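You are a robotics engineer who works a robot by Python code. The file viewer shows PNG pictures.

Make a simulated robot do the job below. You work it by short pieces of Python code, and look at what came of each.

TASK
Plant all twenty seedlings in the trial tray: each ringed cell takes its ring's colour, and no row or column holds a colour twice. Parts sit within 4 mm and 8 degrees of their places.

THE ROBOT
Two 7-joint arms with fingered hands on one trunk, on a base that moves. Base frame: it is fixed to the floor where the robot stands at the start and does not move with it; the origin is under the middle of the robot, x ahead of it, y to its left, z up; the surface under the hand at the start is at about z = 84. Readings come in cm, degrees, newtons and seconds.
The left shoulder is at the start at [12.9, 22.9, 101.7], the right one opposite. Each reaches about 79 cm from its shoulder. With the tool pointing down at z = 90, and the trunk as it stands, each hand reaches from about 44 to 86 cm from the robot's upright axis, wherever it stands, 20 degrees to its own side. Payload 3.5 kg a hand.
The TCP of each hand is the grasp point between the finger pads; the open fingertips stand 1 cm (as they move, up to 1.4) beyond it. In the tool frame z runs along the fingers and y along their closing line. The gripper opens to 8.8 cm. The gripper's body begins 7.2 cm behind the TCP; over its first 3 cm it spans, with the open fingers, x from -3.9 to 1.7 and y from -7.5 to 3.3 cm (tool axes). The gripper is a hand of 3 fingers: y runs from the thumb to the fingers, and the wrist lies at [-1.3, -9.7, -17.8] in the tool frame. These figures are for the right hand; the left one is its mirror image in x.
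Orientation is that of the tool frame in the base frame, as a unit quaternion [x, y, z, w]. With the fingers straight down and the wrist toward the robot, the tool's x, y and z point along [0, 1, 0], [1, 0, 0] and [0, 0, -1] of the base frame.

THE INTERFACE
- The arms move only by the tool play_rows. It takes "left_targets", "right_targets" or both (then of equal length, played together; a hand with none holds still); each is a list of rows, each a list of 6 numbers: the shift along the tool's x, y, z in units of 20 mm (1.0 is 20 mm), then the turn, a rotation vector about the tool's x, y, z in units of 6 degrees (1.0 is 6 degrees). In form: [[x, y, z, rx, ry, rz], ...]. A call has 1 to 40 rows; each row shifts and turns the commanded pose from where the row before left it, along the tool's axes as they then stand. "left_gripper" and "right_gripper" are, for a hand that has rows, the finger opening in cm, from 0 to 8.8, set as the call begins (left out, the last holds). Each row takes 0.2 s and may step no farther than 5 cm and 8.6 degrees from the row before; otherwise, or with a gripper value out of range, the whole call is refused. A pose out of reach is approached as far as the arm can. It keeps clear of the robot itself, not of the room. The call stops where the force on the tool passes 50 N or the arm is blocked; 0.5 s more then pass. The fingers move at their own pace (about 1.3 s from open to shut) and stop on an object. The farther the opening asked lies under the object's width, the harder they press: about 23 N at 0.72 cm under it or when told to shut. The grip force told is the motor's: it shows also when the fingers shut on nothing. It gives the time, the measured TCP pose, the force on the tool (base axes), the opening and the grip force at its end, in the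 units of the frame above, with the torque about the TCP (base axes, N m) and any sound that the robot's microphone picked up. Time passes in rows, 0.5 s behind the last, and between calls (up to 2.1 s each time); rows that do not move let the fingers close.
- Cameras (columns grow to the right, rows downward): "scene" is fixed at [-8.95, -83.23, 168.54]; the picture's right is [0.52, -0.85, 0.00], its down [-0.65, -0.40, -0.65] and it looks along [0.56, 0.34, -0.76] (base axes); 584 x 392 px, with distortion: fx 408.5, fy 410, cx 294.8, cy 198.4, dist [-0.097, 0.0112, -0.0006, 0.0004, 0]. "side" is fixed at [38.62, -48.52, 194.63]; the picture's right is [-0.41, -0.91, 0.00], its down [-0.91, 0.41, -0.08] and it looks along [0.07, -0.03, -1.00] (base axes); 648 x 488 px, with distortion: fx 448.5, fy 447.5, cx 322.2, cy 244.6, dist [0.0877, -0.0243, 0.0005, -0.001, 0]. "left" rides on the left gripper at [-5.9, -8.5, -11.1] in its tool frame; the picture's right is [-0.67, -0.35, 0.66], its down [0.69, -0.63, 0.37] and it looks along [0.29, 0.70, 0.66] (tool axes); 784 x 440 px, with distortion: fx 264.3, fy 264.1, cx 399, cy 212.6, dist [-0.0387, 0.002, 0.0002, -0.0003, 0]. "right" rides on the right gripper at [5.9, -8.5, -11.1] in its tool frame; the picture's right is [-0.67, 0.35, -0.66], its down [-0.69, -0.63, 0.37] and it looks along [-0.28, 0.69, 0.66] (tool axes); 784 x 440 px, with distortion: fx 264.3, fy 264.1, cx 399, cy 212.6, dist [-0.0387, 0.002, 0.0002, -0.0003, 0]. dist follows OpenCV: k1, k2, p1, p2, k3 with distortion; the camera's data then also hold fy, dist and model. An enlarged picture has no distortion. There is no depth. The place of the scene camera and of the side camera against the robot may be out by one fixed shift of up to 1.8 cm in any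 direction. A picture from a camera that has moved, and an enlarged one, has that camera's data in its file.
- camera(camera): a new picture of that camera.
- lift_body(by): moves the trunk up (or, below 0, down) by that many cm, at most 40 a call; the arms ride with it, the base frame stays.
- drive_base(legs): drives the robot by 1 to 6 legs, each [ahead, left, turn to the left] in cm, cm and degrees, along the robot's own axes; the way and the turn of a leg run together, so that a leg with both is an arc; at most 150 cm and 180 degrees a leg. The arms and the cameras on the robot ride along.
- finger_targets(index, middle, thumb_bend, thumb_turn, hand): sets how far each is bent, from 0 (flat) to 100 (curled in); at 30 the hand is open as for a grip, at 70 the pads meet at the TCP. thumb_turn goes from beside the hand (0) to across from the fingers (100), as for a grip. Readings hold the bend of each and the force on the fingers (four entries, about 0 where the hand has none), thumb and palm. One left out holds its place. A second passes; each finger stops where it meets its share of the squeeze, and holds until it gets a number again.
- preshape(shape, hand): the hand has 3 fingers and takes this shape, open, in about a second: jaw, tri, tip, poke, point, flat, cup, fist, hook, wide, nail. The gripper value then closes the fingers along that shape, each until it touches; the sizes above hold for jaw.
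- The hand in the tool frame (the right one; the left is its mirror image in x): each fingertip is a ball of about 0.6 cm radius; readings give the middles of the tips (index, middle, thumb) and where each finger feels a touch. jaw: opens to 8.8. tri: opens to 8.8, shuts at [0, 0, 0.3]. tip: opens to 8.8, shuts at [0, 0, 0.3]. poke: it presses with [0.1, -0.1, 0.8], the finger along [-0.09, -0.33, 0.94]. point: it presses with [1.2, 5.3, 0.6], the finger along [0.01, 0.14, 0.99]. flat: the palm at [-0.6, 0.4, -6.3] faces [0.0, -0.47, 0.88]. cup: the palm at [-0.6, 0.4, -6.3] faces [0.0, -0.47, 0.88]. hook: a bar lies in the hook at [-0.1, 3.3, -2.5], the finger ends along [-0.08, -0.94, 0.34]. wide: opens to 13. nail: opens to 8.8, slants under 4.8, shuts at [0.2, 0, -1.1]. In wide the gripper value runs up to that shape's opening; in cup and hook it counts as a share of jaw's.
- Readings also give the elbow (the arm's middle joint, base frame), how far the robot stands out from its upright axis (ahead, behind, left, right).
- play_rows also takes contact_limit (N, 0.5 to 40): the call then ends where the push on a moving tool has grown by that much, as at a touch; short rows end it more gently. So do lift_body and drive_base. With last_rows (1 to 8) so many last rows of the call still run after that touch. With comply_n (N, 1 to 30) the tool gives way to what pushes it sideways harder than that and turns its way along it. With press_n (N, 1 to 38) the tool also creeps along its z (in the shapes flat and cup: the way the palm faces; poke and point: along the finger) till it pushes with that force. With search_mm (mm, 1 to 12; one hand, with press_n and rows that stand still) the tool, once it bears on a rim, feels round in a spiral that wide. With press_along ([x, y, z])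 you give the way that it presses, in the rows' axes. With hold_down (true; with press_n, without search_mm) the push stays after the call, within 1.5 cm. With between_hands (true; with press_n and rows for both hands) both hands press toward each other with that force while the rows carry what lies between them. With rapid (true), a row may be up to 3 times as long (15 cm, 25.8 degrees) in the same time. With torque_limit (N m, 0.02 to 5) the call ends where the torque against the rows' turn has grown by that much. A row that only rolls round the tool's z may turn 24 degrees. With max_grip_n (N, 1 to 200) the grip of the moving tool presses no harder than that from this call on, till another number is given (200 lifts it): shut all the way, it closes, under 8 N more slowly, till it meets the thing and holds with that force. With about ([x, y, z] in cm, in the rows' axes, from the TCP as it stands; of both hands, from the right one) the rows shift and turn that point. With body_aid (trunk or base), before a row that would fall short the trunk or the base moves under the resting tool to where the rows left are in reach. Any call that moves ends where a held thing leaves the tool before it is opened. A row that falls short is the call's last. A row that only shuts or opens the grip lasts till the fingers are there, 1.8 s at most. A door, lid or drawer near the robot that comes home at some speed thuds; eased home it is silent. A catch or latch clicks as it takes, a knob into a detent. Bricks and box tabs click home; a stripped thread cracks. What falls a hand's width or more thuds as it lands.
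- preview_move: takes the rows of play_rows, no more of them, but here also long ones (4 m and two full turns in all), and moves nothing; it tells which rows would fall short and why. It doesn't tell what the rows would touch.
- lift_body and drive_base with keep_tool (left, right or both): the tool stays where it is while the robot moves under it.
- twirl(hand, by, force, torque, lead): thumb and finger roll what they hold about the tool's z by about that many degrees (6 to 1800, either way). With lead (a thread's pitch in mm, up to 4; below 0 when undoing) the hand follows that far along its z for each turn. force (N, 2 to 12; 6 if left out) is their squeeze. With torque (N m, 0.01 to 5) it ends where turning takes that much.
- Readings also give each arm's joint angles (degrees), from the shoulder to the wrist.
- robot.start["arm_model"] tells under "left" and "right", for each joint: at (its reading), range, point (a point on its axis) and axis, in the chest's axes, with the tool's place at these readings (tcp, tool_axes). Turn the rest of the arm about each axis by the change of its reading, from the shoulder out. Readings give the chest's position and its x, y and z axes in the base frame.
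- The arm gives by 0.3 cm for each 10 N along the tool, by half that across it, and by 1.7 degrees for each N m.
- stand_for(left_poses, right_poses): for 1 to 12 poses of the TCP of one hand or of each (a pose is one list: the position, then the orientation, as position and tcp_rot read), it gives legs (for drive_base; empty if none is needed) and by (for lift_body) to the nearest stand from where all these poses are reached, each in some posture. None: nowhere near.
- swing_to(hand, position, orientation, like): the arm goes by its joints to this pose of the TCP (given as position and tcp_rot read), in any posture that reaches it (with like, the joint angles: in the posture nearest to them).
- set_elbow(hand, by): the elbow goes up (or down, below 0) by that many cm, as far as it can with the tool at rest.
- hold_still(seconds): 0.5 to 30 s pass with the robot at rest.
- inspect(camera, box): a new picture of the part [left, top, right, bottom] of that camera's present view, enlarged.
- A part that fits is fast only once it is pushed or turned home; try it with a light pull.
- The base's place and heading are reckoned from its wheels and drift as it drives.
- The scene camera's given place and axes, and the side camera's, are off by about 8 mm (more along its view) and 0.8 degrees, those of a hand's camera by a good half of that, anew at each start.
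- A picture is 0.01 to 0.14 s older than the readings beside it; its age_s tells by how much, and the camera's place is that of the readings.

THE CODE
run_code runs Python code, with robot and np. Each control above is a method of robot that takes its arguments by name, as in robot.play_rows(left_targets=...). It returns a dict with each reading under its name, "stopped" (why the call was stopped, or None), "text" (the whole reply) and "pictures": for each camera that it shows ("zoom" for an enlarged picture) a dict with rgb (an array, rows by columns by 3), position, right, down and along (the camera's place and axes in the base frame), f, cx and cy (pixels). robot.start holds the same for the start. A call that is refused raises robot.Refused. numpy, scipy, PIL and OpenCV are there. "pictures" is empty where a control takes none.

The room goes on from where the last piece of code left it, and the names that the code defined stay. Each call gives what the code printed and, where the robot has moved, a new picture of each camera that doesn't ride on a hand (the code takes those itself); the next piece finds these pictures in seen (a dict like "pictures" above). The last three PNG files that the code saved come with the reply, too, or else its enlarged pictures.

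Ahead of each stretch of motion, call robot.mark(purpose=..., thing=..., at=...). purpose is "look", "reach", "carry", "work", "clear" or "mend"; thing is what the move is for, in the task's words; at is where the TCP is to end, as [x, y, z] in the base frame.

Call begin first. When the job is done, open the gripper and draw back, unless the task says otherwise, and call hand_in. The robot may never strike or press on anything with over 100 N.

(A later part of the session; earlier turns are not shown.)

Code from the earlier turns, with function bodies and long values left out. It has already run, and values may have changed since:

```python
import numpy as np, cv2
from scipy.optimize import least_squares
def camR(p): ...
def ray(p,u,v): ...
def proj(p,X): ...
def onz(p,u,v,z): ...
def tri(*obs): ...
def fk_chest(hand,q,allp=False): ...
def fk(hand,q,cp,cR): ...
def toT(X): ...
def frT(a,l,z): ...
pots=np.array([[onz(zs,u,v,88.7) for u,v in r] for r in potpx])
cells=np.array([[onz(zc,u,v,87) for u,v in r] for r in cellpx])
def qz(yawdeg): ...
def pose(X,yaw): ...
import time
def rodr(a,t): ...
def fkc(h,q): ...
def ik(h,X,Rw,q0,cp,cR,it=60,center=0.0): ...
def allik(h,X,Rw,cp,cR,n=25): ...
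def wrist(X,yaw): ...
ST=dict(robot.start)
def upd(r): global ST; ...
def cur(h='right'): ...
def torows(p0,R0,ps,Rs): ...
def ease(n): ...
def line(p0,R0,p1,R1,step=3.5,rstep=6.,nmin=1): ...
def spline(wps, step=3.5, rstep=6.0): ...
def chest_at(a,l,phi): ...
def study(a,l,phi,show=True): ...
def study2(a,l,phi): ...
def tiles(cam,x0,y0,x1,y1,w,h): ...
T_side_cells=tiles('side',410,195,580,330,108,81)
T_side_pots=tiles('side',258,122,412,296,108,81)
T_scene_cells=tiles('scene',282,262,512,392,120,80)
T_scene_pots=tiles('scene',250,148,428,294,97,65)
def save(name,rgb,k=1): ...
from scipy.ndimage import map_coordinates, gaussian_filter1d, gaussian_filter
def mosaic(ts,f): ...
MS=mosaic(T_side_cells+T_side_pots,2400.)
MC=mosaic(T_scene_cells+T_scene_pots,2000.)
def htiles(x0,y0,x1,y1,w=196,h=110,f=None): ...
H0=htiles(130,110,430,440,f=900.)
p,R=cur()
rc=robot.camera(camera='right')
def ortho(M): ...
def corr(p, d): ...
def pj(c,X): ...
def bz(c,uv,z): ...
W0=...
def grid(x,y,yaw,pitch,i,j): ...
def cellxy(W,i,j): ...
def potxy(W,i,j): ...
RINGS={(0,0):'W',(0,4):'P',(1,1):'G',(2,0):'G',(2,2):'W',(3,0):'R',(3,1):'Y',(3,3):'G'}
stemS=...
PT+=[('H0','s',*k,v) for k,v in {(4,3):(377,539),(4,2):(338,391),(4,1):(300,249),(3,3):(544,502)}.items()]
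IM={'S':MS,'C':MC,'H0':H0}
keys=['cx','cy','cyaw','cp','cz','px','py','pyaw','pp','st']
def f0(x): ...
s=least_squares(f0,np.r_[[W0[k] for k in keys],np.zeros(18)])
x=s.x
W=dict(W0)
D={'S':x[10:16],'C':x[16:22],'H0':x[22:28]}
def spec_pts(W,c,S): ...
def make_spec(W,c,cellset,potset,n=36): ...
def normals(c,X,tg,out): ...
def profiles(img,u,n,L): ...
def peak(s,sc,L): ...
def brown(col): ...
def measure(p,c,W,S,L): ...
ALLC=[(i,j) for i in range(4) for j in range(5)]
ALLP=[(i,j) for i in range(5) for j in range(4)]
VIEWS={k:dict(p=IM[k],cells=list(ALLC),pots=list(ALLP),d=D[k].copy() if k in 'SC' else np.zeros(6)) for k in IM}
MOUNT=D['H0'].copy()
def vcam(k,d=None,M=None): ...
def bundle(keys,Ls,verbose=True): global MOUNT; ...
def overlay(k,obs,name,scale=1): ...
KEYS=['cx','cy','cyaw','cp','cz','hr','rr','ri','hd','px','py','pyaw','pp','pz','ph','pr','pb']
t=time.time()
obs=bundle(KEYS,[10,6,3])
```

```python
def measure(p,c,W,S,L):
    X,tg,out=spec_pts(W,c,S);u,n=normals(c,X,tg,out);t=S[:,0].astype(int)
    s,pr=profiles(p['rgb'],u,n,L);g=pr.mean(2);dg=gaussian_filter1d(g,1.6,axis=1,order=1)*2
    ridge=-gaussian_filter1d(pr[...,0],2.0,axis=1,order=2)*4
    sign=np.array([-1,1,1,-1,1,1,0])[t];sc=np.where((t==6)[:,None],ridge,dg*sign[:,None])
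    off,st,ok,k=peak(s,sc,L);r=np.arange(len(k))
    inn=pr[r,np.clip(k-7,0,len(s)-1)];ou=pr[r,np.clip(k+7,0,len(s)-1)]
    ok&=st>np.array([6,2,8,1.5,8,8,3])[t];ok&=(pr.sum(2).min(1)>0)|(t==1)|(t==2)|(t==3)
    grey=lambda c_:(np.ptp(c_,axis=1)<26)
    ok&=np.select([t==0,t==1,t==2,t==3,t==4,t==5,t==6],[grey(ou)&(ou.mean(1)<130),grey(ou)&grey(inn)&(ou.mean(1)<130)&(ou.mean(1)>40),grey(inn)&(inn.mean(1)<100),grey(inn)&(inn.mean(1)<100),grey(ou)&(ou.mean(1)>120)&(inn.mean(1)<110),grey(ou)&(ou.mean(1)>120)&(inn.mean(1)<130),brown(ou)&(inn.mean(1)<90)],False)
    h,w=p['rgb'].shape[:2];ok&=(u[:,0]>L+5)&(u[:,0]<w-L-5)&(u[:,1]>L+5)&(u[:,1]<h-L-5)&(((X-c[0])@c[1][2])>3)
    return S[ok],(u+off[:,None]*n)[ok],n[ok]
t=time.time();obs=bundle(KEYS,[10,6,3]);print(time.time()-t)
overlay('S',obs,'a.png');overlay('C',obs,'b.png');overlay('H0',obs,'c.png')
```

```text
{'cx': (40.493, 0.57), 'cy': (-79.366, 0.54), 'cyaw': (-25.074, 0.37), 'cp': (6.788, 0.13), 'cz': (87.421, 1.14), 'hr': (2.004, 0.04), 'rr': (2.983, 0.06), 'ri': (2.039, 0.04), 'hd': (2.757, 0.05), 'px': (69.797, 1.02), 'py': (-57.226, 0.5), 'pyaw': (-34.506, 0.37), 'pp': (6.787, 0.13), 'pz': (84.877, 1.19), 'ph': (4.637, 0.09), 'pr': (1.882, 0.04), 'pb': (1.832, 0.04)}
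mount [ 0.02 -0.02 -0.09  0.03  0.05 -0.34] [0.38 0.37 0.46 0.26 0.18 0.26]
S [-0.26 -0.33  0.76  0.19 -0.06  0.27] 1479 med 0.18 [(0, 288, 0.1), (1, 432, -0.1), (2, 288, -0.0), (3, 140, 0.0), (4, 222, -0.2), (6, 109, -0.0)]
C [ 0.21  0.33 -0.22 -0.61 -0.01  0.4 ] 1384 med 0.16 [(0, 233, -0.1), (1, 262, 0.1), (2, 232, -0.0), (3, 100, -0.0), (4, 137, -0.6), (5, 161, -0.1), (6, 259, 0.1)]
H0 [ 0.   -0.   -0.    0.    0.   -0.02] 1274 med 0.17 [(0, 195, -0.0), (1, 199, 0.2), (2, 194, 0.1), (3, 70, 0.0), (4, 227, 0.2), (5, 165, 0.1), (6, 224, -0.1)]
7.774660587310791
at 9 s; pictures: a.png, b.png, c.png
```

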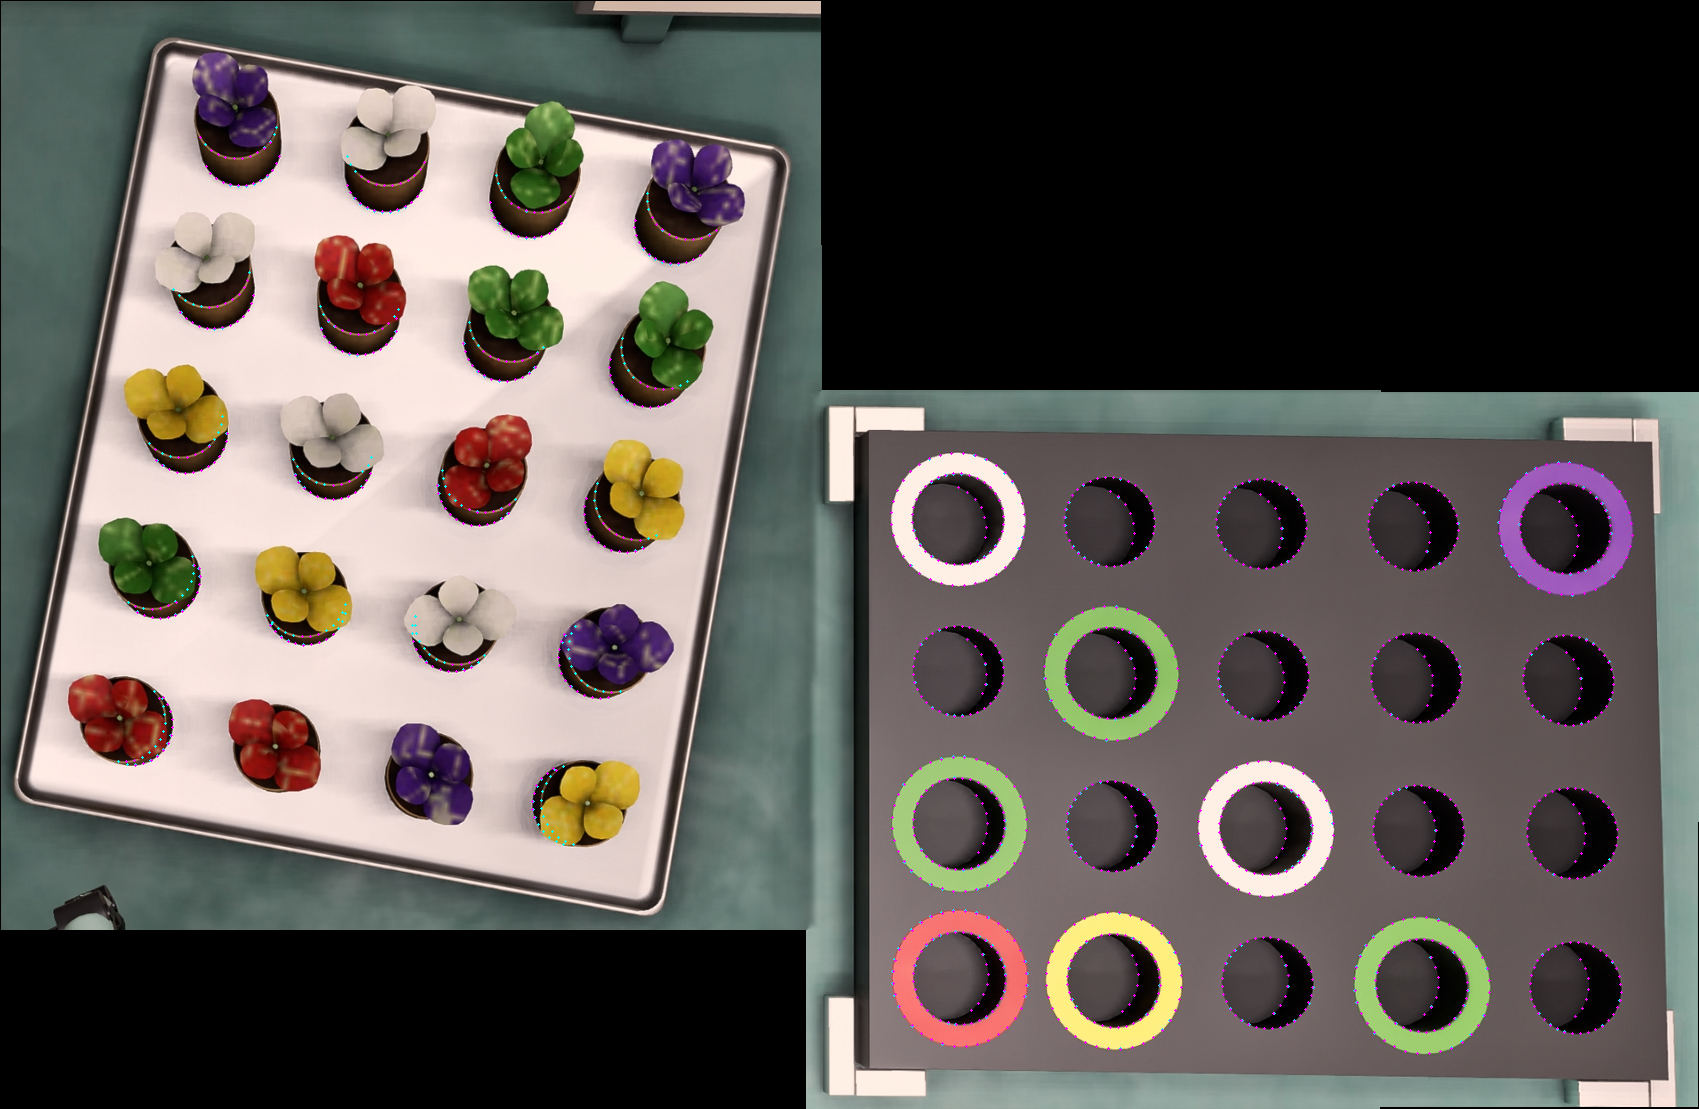

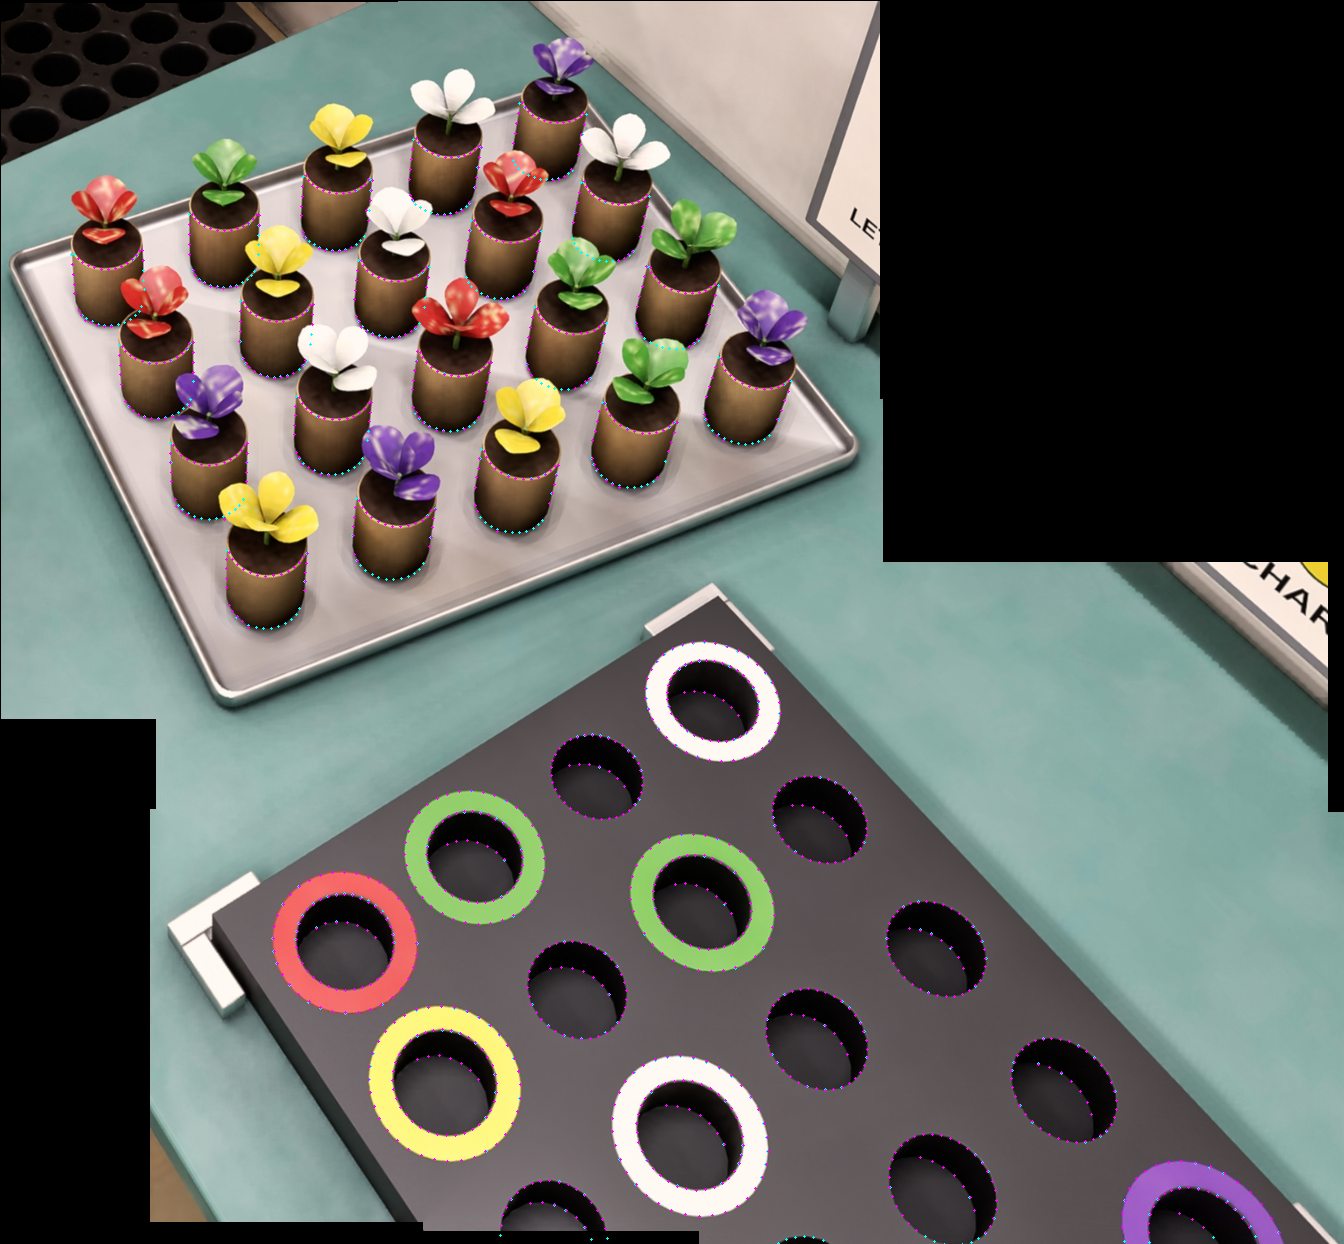

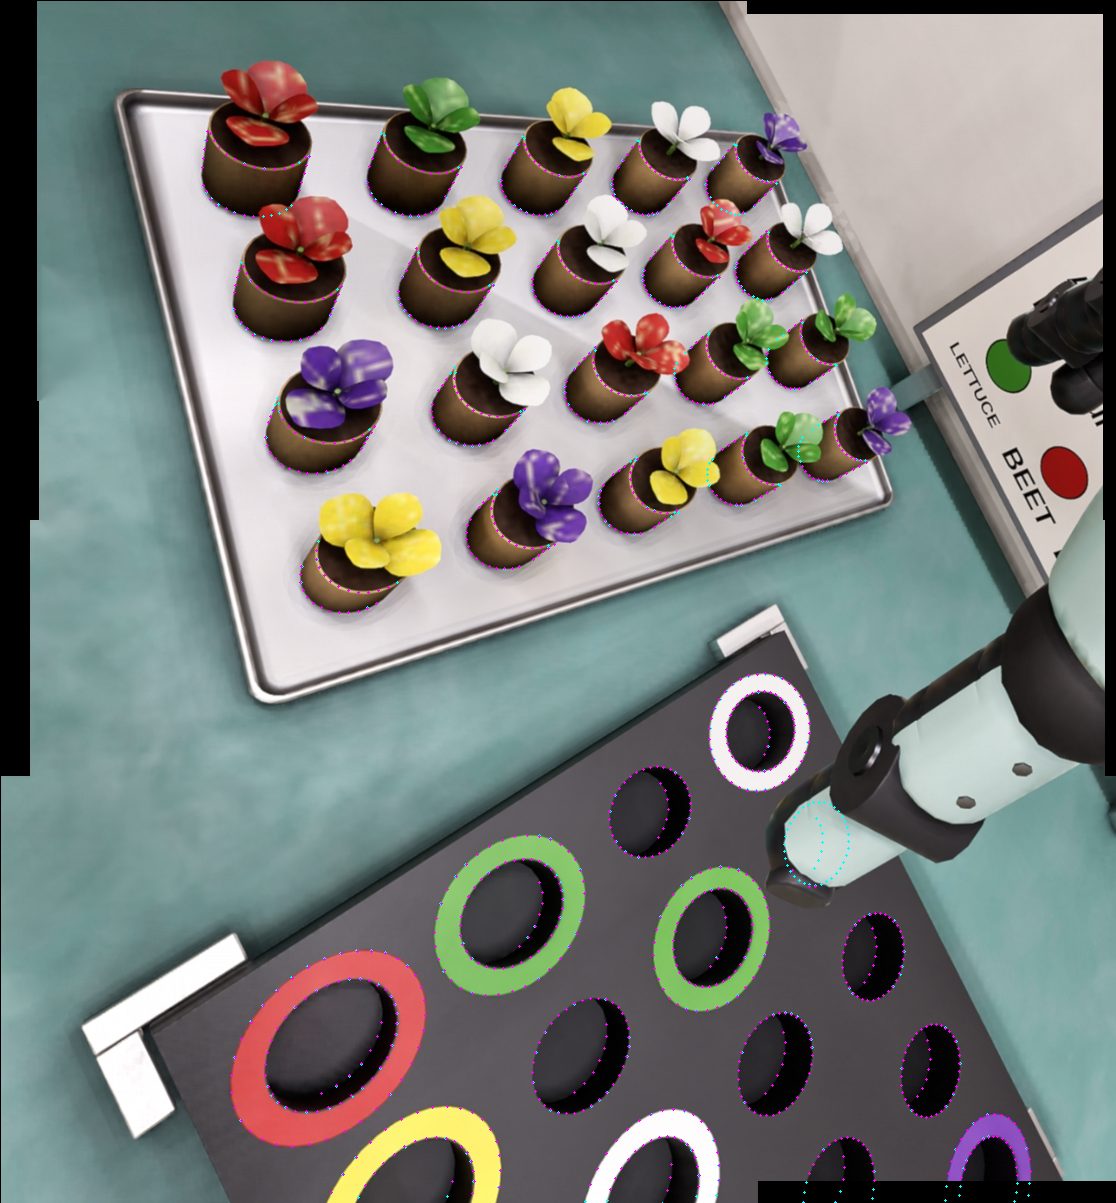

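```python
def tips_world():
    p,R=cur();return np.array(ST['right_fingertips'])@R.T+p
def drawtips(p,c,name,k=1):
    im=cv2.resize(p['rgb'],None,fx=k,fy=k,interpolation=cv2.INTER_CUBIC);im=(255*(im/255.)**0.6).astype(np.uint8)
    for X in tips_world():
        v=X-c[0];v/=np.linalg.norm(v);a=np.cross(v,[0,0.3,1]);a/=np.linalg.norm(a);b=np.cross(v,a)
        for t in np.arange(0,6.28,.15):
            u=(pj(c,X+0.6*(np.cos(t)*a+np.sin(t)*b))+.5)*k-.5;cv2.circle(im,tuple(int(round(w)) for w in u),1,(255,0,0),-1)
    save(name,im)
Hf=htiles(320,160,480,385,w=131,h=74,f=1400.)
drawtips(Hf,corr(Hf,MOUNT),'a.png')
zs=robot.inspect(camera='side',box=[410,228,530,320])['pictures']['zoom'];drawtips(zs,corr(zs,VIEWS['S']['d']),'b.png',2)
zs=robot.inspect(camera='scene',box=[300,100,400,170])['pictures']['zoom'];drawtips(zs,corr(zs,VIEWS['C']['d']),'c.png',2)
```

```text
at 9 s; pictures: a.png, b.png, c.png
```

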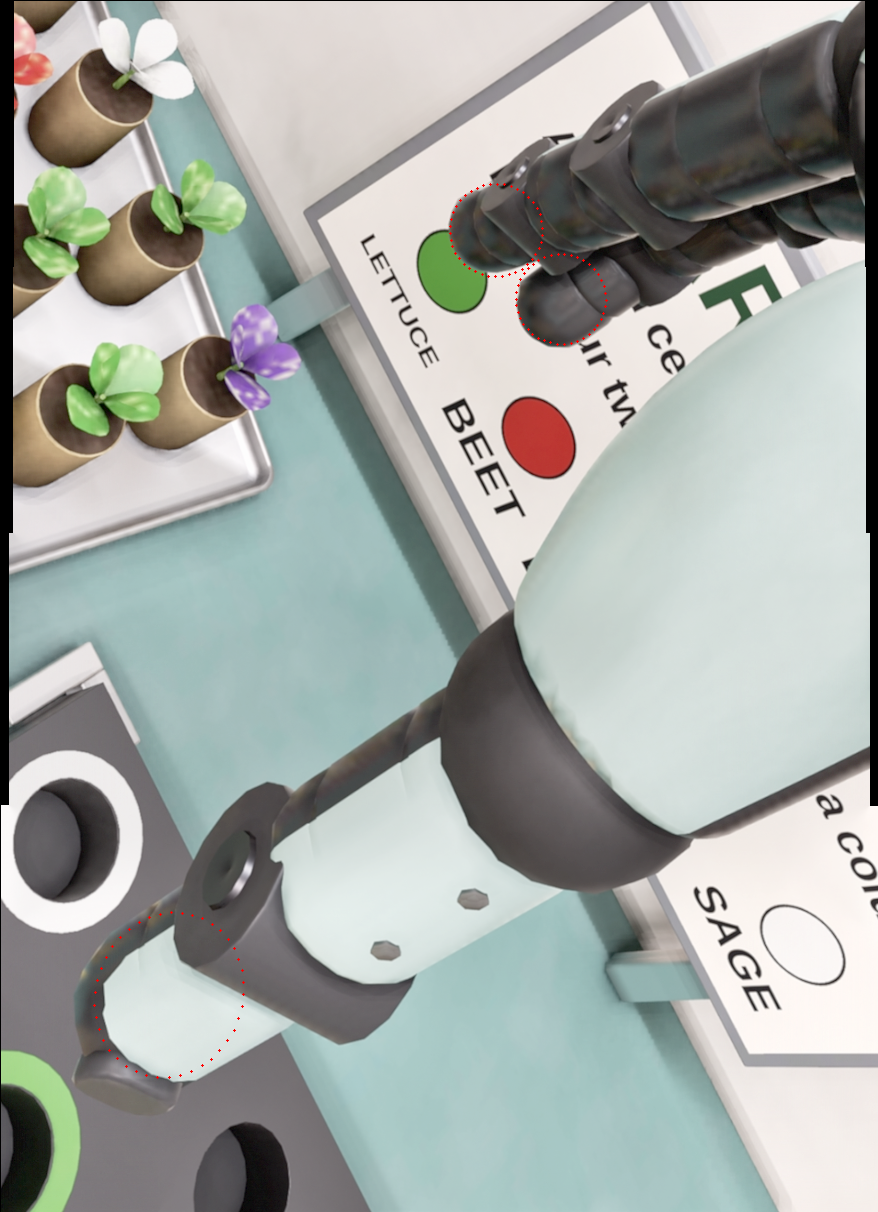

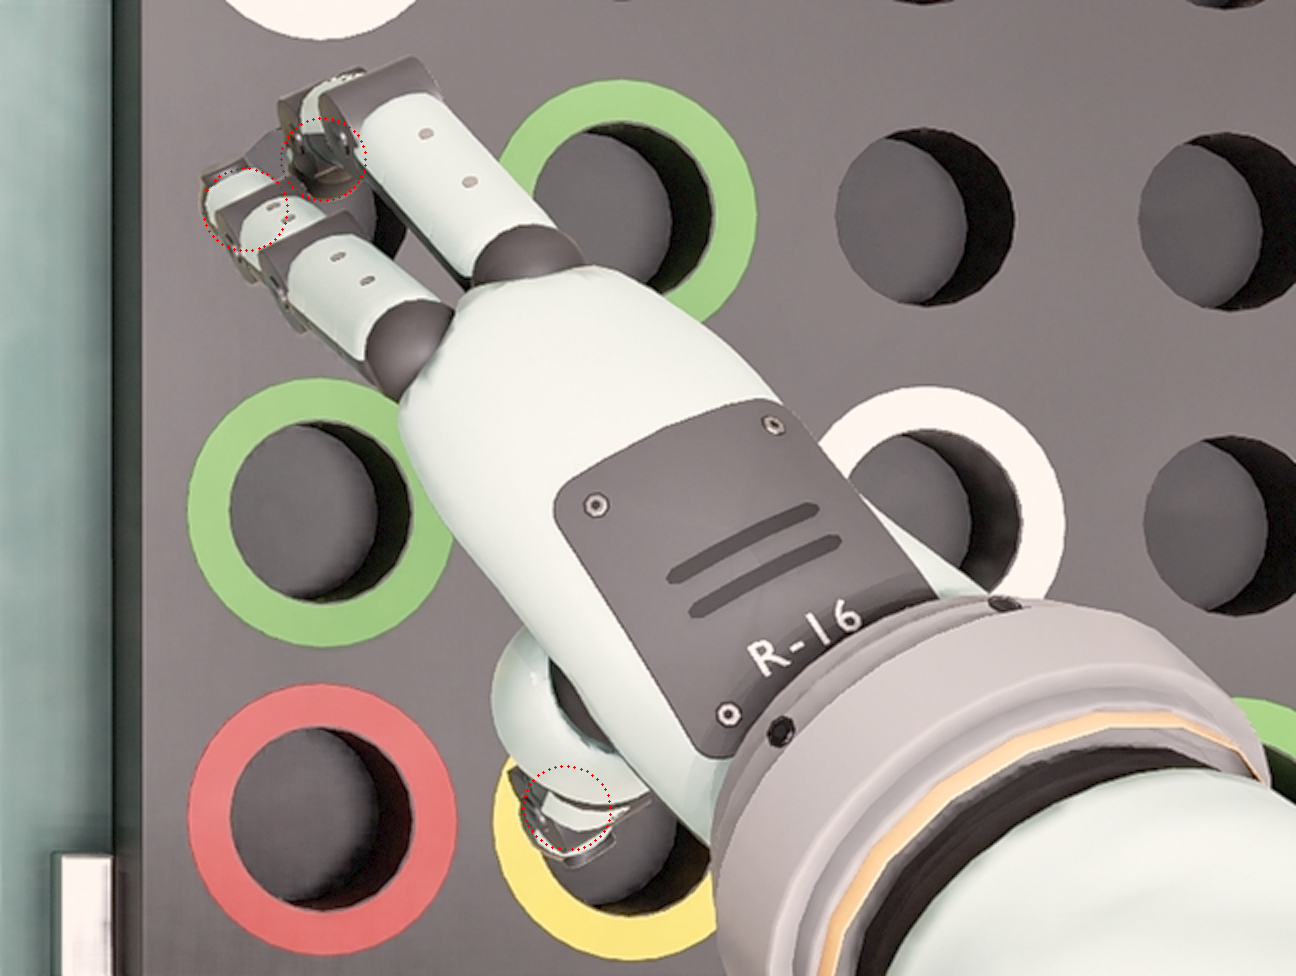

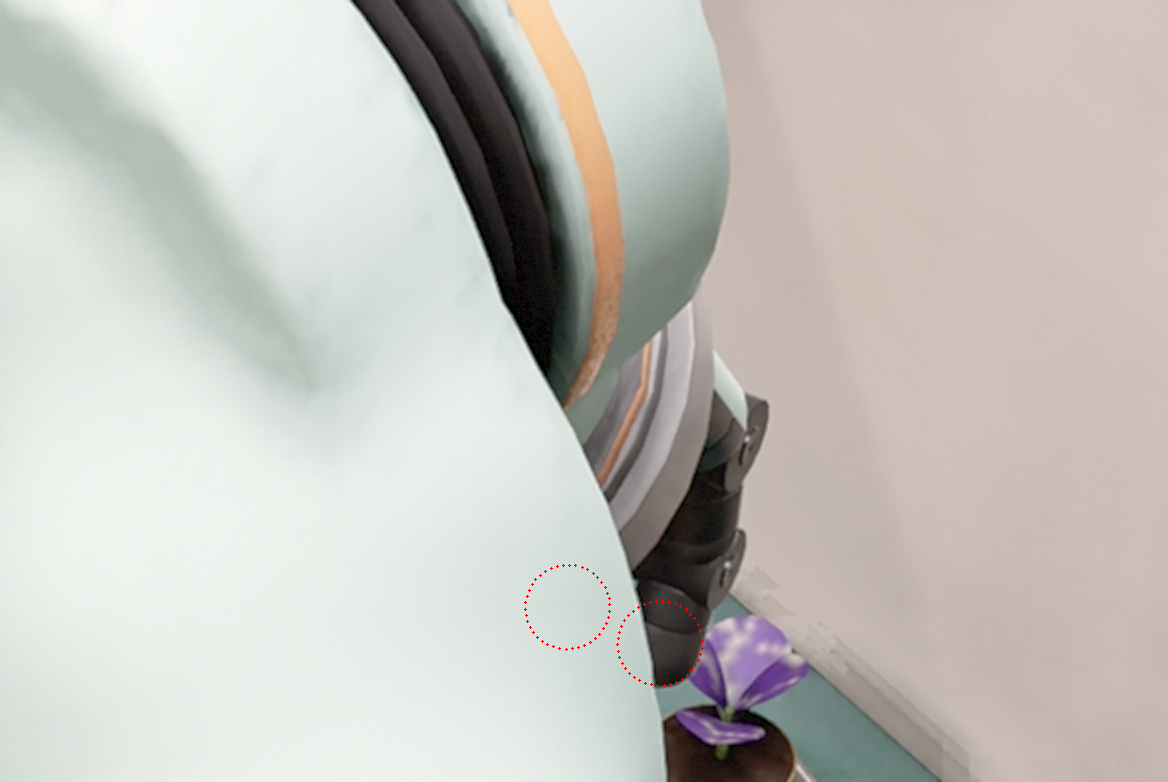

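```python
import itertools,functools
COLS='WRGYP';sols=[]
def solve(g,k=0):
    if k==20: sols.append([r[:] for r in g]);return
    i,j=divmod(k,5)
    for c in ([RINGS[i,j]] if (i,j) in RINGS else COLS):
        if c not in g[i][:j] and all(g[a][j]!=c for a in range(i)): g[i][j]=c;solve(g,k+1);g[i][j]=''
solve([['']*5 for _ in range(4)]);print(len(sols),[''.join(r) for r in sols[0]])
SOL=sols[0];PC=['PWGP','WRGG','YWRY','GYWP','RRPY']
@functools.lru_cache(None)
def plan(ps,cs):
    if sum(ps)==20: return 0,()
    best=(1e9,())
    for j in range(4):
        i=4-ps[j]
        if i<0: continue
        for b in range(5):
            a=cs[b]
            if a>3 or SOL[a][b]!=PC[i][j]: continue
            c=0.3*(ps[j]-min(ps))**2+0.3*(a-min(cs))**2
            if j<3 and i<4 and 4-ps[j+1]>=i+1: c+=2      # pot on the thumb side
            if b<4 and a<3 and cs[b+1]>a+1: c+=2
            if j<3 and 4-ps[j+1]>=i: c+=0.3
            if b<4 and cs[b+1]>a: c+=0.1
            s,rest=plan(ps[:j]+(ps[j]+1,)+ps[j+1:],cs[:b]+(a+1,)+cs[b+1:])
            if s+c<best[0]: best=(s+c,(((i,j),(a,b),PC[i][j]),)+rest)
    return best
cost,ORDER=plan((0,)*4,(0,)*5);print(cost);[print(o) for o in ORDER]
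YP=W['pyaw']+45;p,R=cur()
(i,j)=ORDER[0][0];tg=np.r_[potxy(W,i,j),96.5]
ps,Rs=spline([(p,0),((p+tg)/2+[0,0,-2],YP*.6),(tg,YP)]);print(robot.preview_move(right_targets=torows(p,R,ps,Rs))['text'])
```

```text
1 ['WRGYP', 'PGYWR', 'GPWRY', 'RYPGW']
4.699999999999999
((4, 3), (0, 3), 'Y')
((4, 2), (0, 4), 'P')
((4, 1), (0, 1), 'R')
((4, 0), (1, 4), 'R')
((3, 0), (0, 2), 'G')
((3, 2), (0, 0), 'W')
((3, 1), (1, 2), 'Y')
((3, 3), (1, 0), 'P')
((2, 1), (1, 3), 'W')
((2, 3), (2, 4), 'Y')
((1, 3), (1, 1), 'G')
((2, 2), (2, 3), 'R')
((1, 2), (2, 0), 'G')
((0, 3), (2, 1), 'P')
((2, 0), (3, 1), 'Y')
((1, 0), (2, 2), 'W')
((1, 1), (3, 0), 'R')
((0, 2), (3, 3), 'G')
((0, 1), (3, 4), 'W')
((0, 0), (3, 2), 'P')
every row is in reach
right fingertips at the last pose, as now bent (base frame): [[40.5, -57.3, 96.4], [40.9, -58.6, 96.3], [30.9, -59.6, 96.5]]
at 9 s; pictures: scene, side
```

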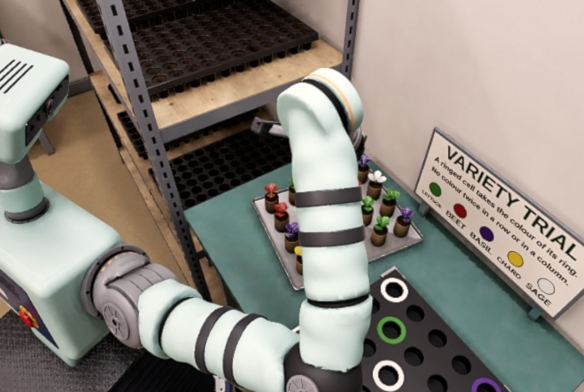

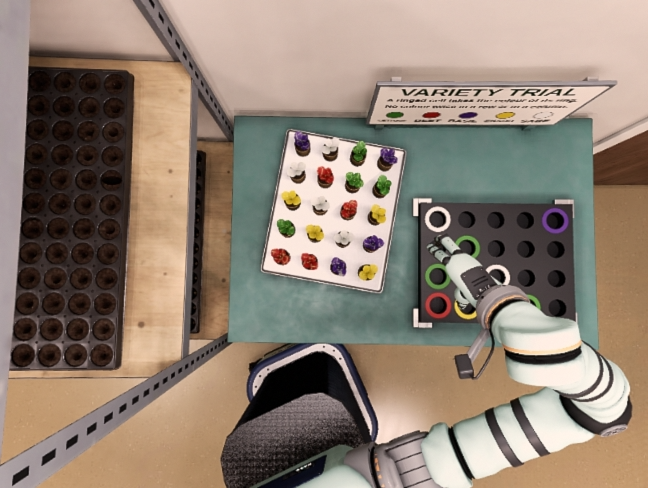

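```python
def brief(r,tag=''):
    print(tag,'t',r['clock'],'stop',r['stopped'],'pos',r['right_position'],'q',r['right_tcp_rot'],'F',r['right_force'],'w',r['right_gripper_width'],'g',r['right_grasp_force'],'ff',r['right_finger forces'],'j',np.round(r['right_joint angles']).astype(int).tolist(),'elb',toT(np.array(r['right_elbow'])).round(0))
robot.mark(purpose='reach',thing='yellow seedling',at=[float(v) for v in tg])
r=upd(robot.play_rows(right_targets=torows(p,R,ps,Rs),right_gripper=6.0));print(r['text']);print(tg)
H1=htiles(130,110,470,440,f=900.)
VIEWS['H1']=dict(p=H1,cells=list(ALLC),pots=list(ALLP),d=np.zeros(6))
obs=bundle(KEYS,[16,10,6,3]);overlay('H1',obs,'a.png')
Hf=htiles(320,160,480,385,w=131,h=74,f=1400.);drawtips(Hf,vcam('H1')[:2]+(Hf['f'],Hf['cx'],Hf['cy']),'b.png')
```

```text
clock: 11.6
left_position: [31.28, 16.19, 112.17]
left_tcp_rot: [0.709, 0.705, 0.002, -0.002]
left_force: [-0.2, -0.5, -0.1]
left_wrist_torque: [0.01, 0.04, 0.0]
left_gripper_width: 8.77
left_grasp_force: 0.1
left_shape: jaw
left_bend: [30.0, 30.0, 30.0, 97.0]
left_finger forces: [0.1, 0.0, 0.0, 0.1, 0.1, 0.1]
left_fingertips: [[-0.49, 4.9, 0.21], [0.9, 5.0, 0.28], [-0.01, -5.06, 0.19]]
left_joint angles: [73.5, 143.2, -55.0, 129.2, 135.1, -60.8, 29.4]
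left_elbow: [-7.19, 20.59, 129.09]
right_position: [35.88, -58.6, 96.87]
right_tcp_rot: [0.639, 0.77, 0.002, 0.0]
right_force: [0.7, 0.7, -0.1]
right_wrist_torque: [0.01, 0.0, 0.02]
right_gripper_width: 5.77
right_grasp_force: 0.1
right_shape: jaw
right_bend: [43.0, 43.0, 45.0, 99.0]
right_finger forces: [0.0, 0.0, 0.0, 0.0, 0.0, 0.1]
right_fingertips: [[0.54, 3.57, 0.31], [-0.9, 3.57, 0.36], [0.01, -3.54, 0.2]]
right_joint angles: [-12.9, 93.5, 24.3, 138.0, 90.3, -69.5, 61.1]
right_elbow: [4.38, -79.98, 114.82]
right joints allow a turn about the tool's z of: [80.0, -100.0]
trunk travel left (down, up): [-20.9, 24.6]
robot x, y, heading: [-2.4, -26.28, -0.1]
stands out: [44.6, 23.7, 53.4, 61.0]
chest position: [-0.72, -26.0, 113.08]
chest axes: [[0.987, -0.0001, -0.1607], [0.0001, 1.0, 0.0001], [0.1607, -0.0001, 0.987]]
[ 35.89 -58.63  96.5 ]
{'cx': (40.388, 0.4), 'cy': (-79.332, 0.38), 'cyaw': (-25.03, 0.35), 'cp': (6.774, 0.03), 'cz': (87.544, 0.45), 'hr': (2.0, 0.01), 'rr': (2.978, 0.01), 'ri': (2.035, 0.01), 'hd': (2.751, 0.01), 'px': (69.616, 0.43), 'py': (-57.212, 0.47), 'pyaw': (-34.457, 0.35), 'pp': (6.773, 0.03), 'pz': (85.014, 0.46), 'ph': (4.623, 0.03), 'pr': (1.878, 0.01), 'pb': (1.829, 0.01)}
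mount [ 0.04  0.04 -0.15  0.    0.   -0.28] [0.35 0.34 0.41 0.24 0.15 0.24]
S [-0.17 -0.22  0.84  0.19 -0.06  0.31] 1479 med 0.18 [(0, 288, 0.1), (1, 432, -0.1), (2, 288, -0.1), (3, 140, 0.0), (4, 222, -0.1), (6, 109, -0.0)]
C [ 0.21  0.36 -0.19 -0.62  0.02  0.43] 1384 med 0.16 [(0, 233, -0.1), (1, 262, 0.1), (2, 232, -0.0), (3, 100, -0.0), (4, 137, -0.6), (5, 161, -0.1), (6, 259, 0.0)]
H0 [-0.01 -0.01 -0.02 -0.01  0.06 -0.06] 1273 med 0.17 [(0, 195, -0.0), (1, 199, 0.2), (2, 194, 0.1), (3, 70, -0.0), (4, 226, 0.2), (5, 165, 0.1), (6, 224, -0.1)]
H1 [ 0.02  0.01  0.02  0.01 -0.06  0.05] 287 med 0.14 [(0, 16, -0.2), (1, 15, 0.1), (2, 14, 0.3), (4, 11, 0.1), (5, 88, 0.0), (6, 143, 0.0)]
at 12 s; pictures: scene, side, a.png, b.png
```

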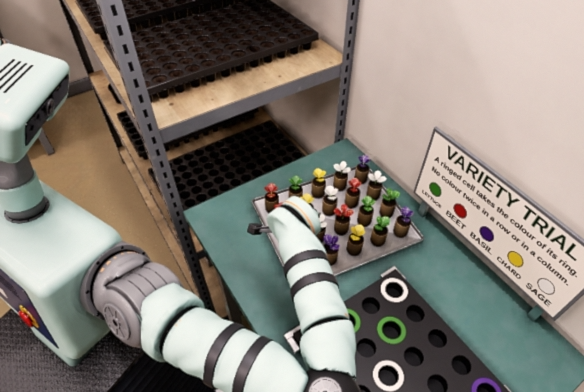

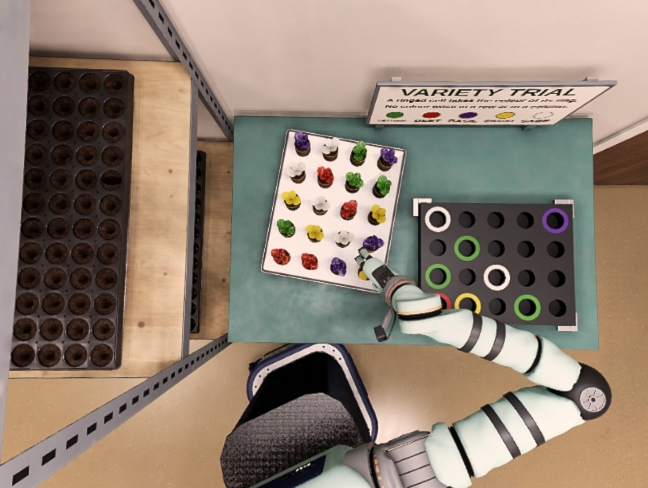

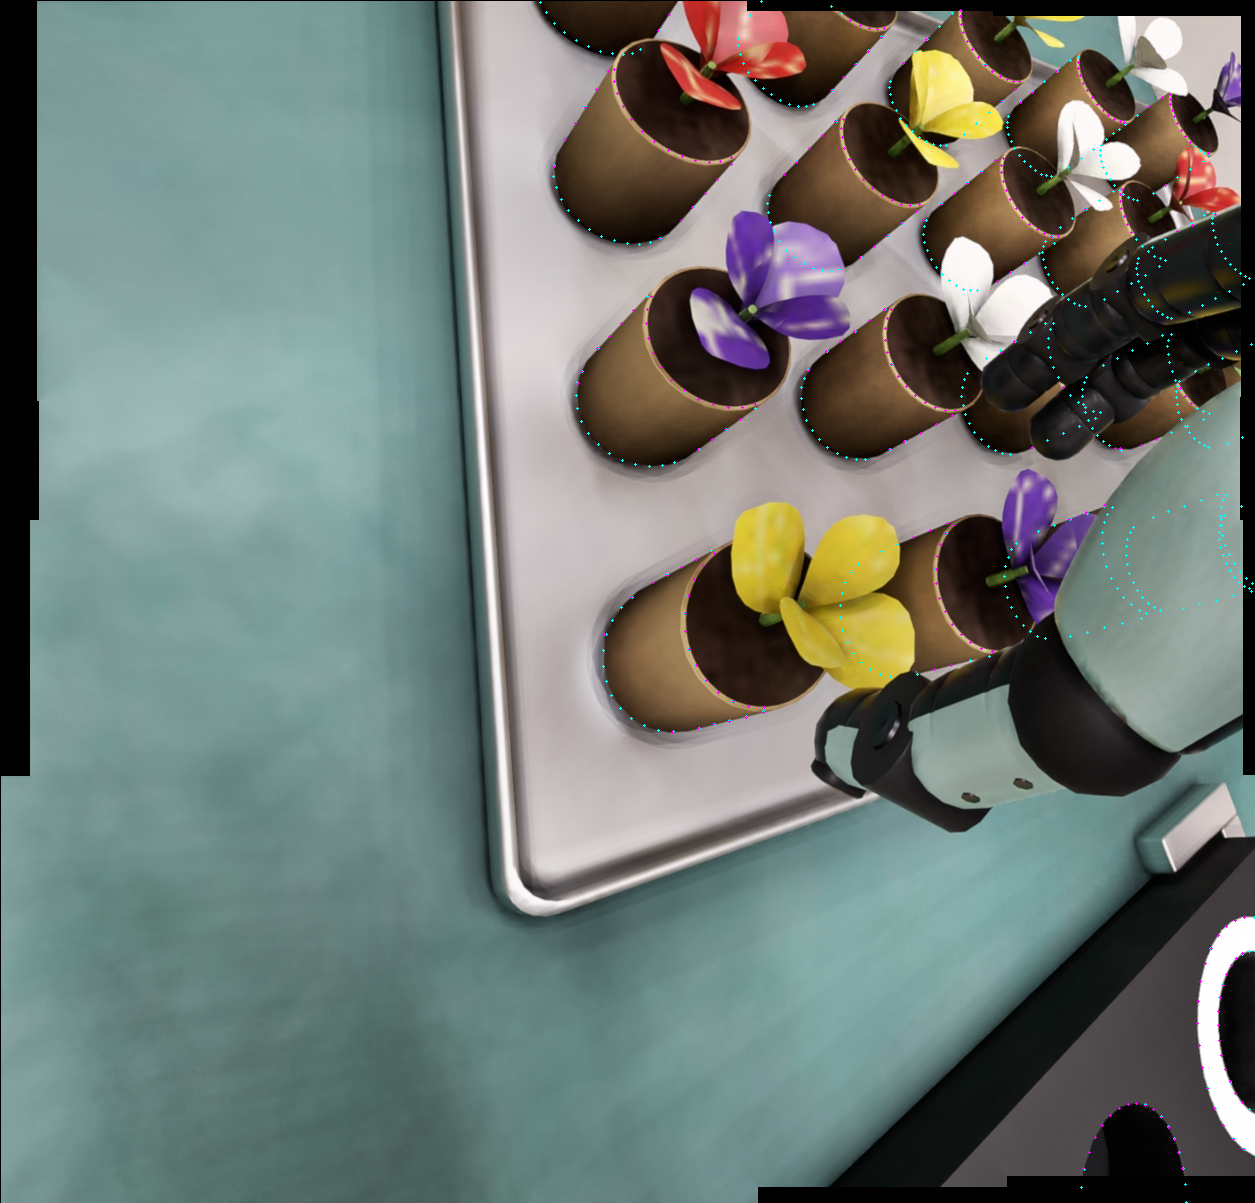

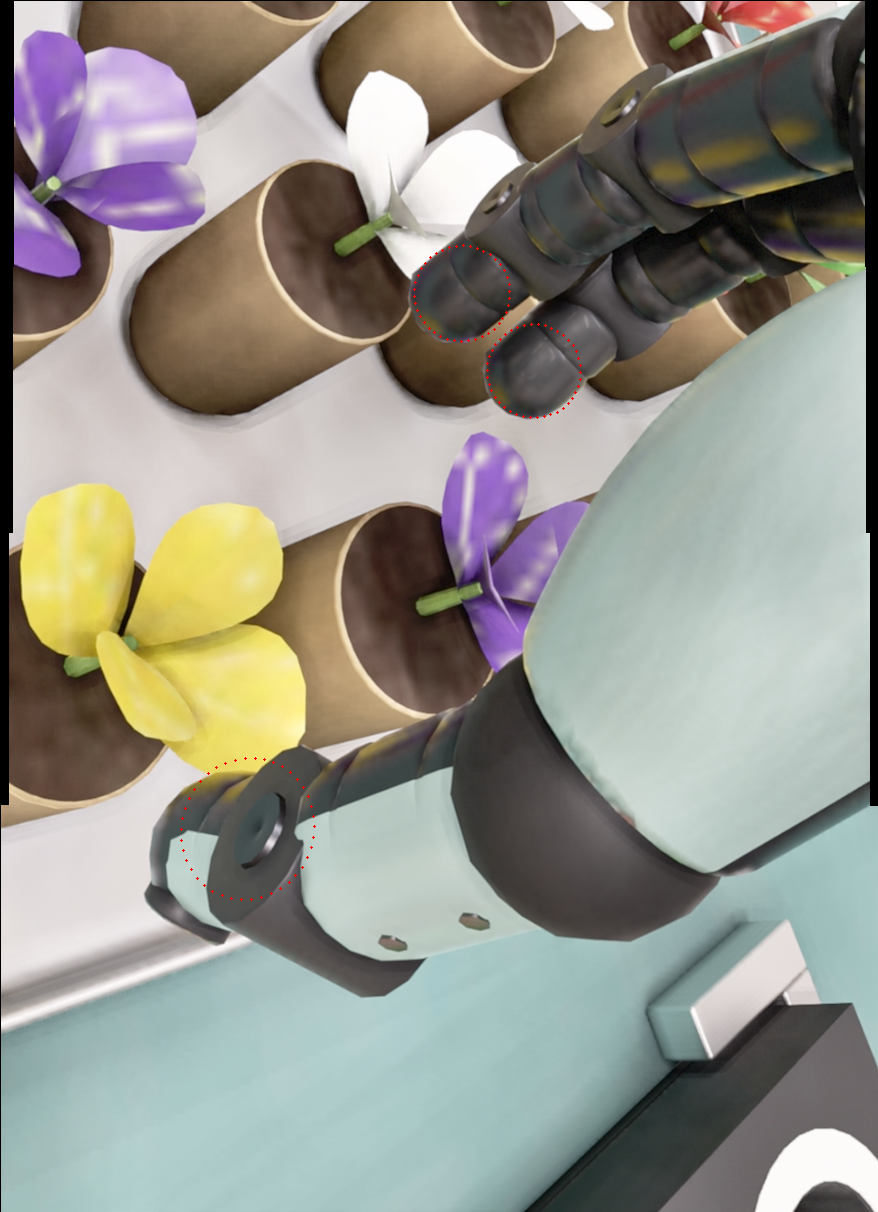

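```python
CAM_T=np.array([5.9,-8.44,-11.12]);CAM_R=ortho(np.array([[-0.67,0.349,-0.6553],[-0.6851,-0.6306,0.3647],[-0.286,0.6932,0.6616]]))
def tcp_of(p,d=np.zeros(6)):
    c=corr(p,d);R=c[1].T@CAM_R;return c[0]-R@CAM_T,R
def ypr(R):
    return np.round([np.degrees(np.arctan2(R[1,1],R[0,1])),np.degrees(R[0,2]),np.degrees(R[1,2])],2)
for k in ('H0','H1'):
    a,b=tcp_of(VIEWS[k]['p']);print(k,'pic',a,ypr(b),'read',VIEWS[k]['p']['tcp'][0],ypr(VIEWS[k]['p']['tcp'][1]))
a,b=tcp_of(robot.camera(camera='right')['pictures']['right']);print(a,ypr(b))
print('pot',potxy(W,4,3),W['pz']+W['ph'])
print(robot.preview_move(right_targets=[[0,0,0,0,0,0]])['text'])
print(robot.preview_move(right_targets=[[0,0,3.7,0,0,0]])['text'])
print(tips_world())
```

```text
H0 pic [ 31.66 -66.38 124.55] [ 0.12  0.04 -0.25] read [ 31.65 -66.24 124.72] [-0.   -0.08 -0.08]
H1 pic [ 35.78 -58.57  96.78] [10.73  0.15  0.1 ] read [ 35.88 -58.6   96.87] [10.62  0.15  0.18]
[ 35.78 -58.57  96.78] [10.73  0.15  0.1 ]
pot [ 35.78 -58.64] 89.63787507410024
every row is in reach
right fingertips at the last pose, as now bent (base frame): [[39.2, -57.5, 96.3], [39.5, -58.9, 96.3], [32.2, -59.3, 96.4]]
every row is in reach
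right fingertips at the last pose, as now bent (base frame): [[39.2, -57.5, 88.9], [39.5, -58.9, 88.9], [32.3, -59.3, 89.0]]
[[ 39.29 -57.41  96.57]
 [ 39.56 -58.83  96.52]
 [ 32.4  -59.24  96.66]]
at 12 s; pictures: scene, side
```

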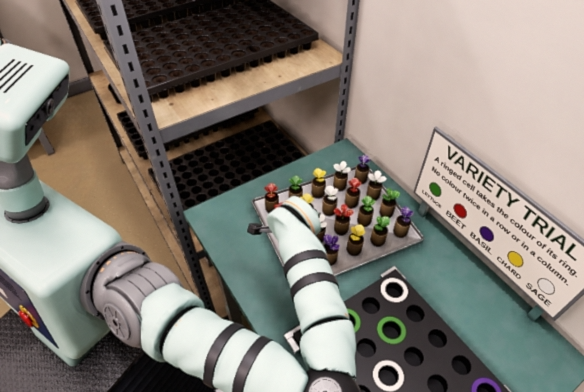

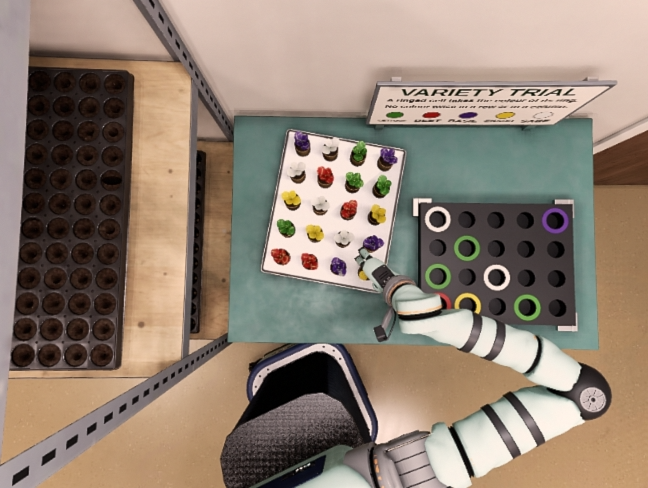

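```python
GZ=W['pz']+W['ph']-0.4
p,R=tcp_of(H1,MOUNT+VIEWS['H1']['d']);p=tcp_of(H1)[0];print(p)
Rt=qz(YP);tg=np.r_[potxy(W,4,3),GZ]-Rt@np.array([-0.2,0.03,0])
p0=np.array([35.8,-58.58,96.7]);R0=qz(YP)
ps,Rs=line(p0,R0,tg,Rt,step=1.5)
robot.mark(purpose='reach',thing='yellow seedling',at=[float(v) for v in tg])
r=upd(robot.play_rows(right_targets=torows(p0,R0,ps,Rs),contact_limit=6));brief(r);print(tg)
H2=htiles(230,150,480,400,f=1000.)
VIEWS['H2']=dict(p=H2,cells=[],pots=list(ALLP),d=np.zeros(6))
obs=bundle(KEYS,[12,6,3]);overlay('H2',obs,'a.png');print(tcp_of(H2)[0],ypr(tcp_of(H2)[1]))
zs=robot.inspect(camera='side',box=[320,230,428,311])['pictures']['zoom'];drawtips(zs,corr(zs,VIEWS['S']['d']),'b.png',2)
```

```text
[ 35.78 -58.57  96.78]
 t 15.0 stop None pos [35.67, -58.45, 89.08] q [0.639, 0.77, 0.001, 0.001] F [-1.0, 0.3, -0.2] w 5.77 g 0.1 ff [0.1, 0.0, 0.0, 0.1, 0.1, 0.0] j [-5, 90, 0, 138, 70, -62, 64] elb [ 39. -71. 112.]
[ 35.71 -58.45  89.24]
{'cx': (40.437, 0.39), 'cy': (-79.365, 0.37), 'cyaw': (-25.038, 0.35), 'cp': (6.785, 0.02), 'cz': (87.461, 0.43), 'hr': (2.003, 0.01), 'rr': (2.982, 0.01), 'ri': (2.038, 0.01), 'hd': (2.755, 0.01), 'px': (69.714, 0.39), 'py': (-57.215, 0.46), 'pyaw': (-34.465, 0.35), 'pp': (6.784, 0.02), 'pz': (84.927, 0.43), 'ph': (4.63, 0.02), 'pr': (1.881, 0.01), 'pb': (1.832, 0.01)}
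mount [ 0.04  0.03 -0.12  0.   -0.02 -0.28] [0.34 0.33 0.4  0.24 0.15 0.24]
S [-0.21 -0.27  0.76  0.19 -0.06  0.3 ] 1479 med 0.18 [(0, 288, 0.1), (1, 432, -0.1), (2, 288, -0.1), (3, 140, 0.0), (4, 222, -0.1), (6, 109, -0.0)]
C [ 0.22  0.37 -0.25 -0.62  0.01  0.42] 1386 med 0.16 [(0, 233, -0.1), (1, 262, 0.1), (2, 232, -0.0), (3, 100, -0.0), (4, 138, -0.6), (5, 162, -0.1), (6, 259, 0.0)]
H0 [-0.01 -0.01 -0.02  0.    0.08 -0.06] 1274 med 0.17 [(0, 195, -0.0), (1, 199, 0.2), (2, 194, 0.1), (3, 70, -0.0), (4, 227, 0.2), (5, 165, 0.1), (6, 224, -0.1)]
H1 [-0.    0.02  0.05  0.02 -0.04  0.05] 286 med 0.14 [(0, 16, -0.2), (1, 15, 0.2), (2, 14, 0.3), (4, 11, 0.2), (5, 87, 0.0), (6, 143, 0.0)]
H2 [ 0.01 -0.01 -0.03 -0.02 -0.04 -0.  ] 46 med 0.22 [(4, 1, 0.1), (5, 16, -0.0), (6, 29, 0.0)]
[ 35.73 -58.52  89.1 ] [10.71  0.12  0.1 ]
at 15 s; pictures: scene, side, a.png, b.png
```

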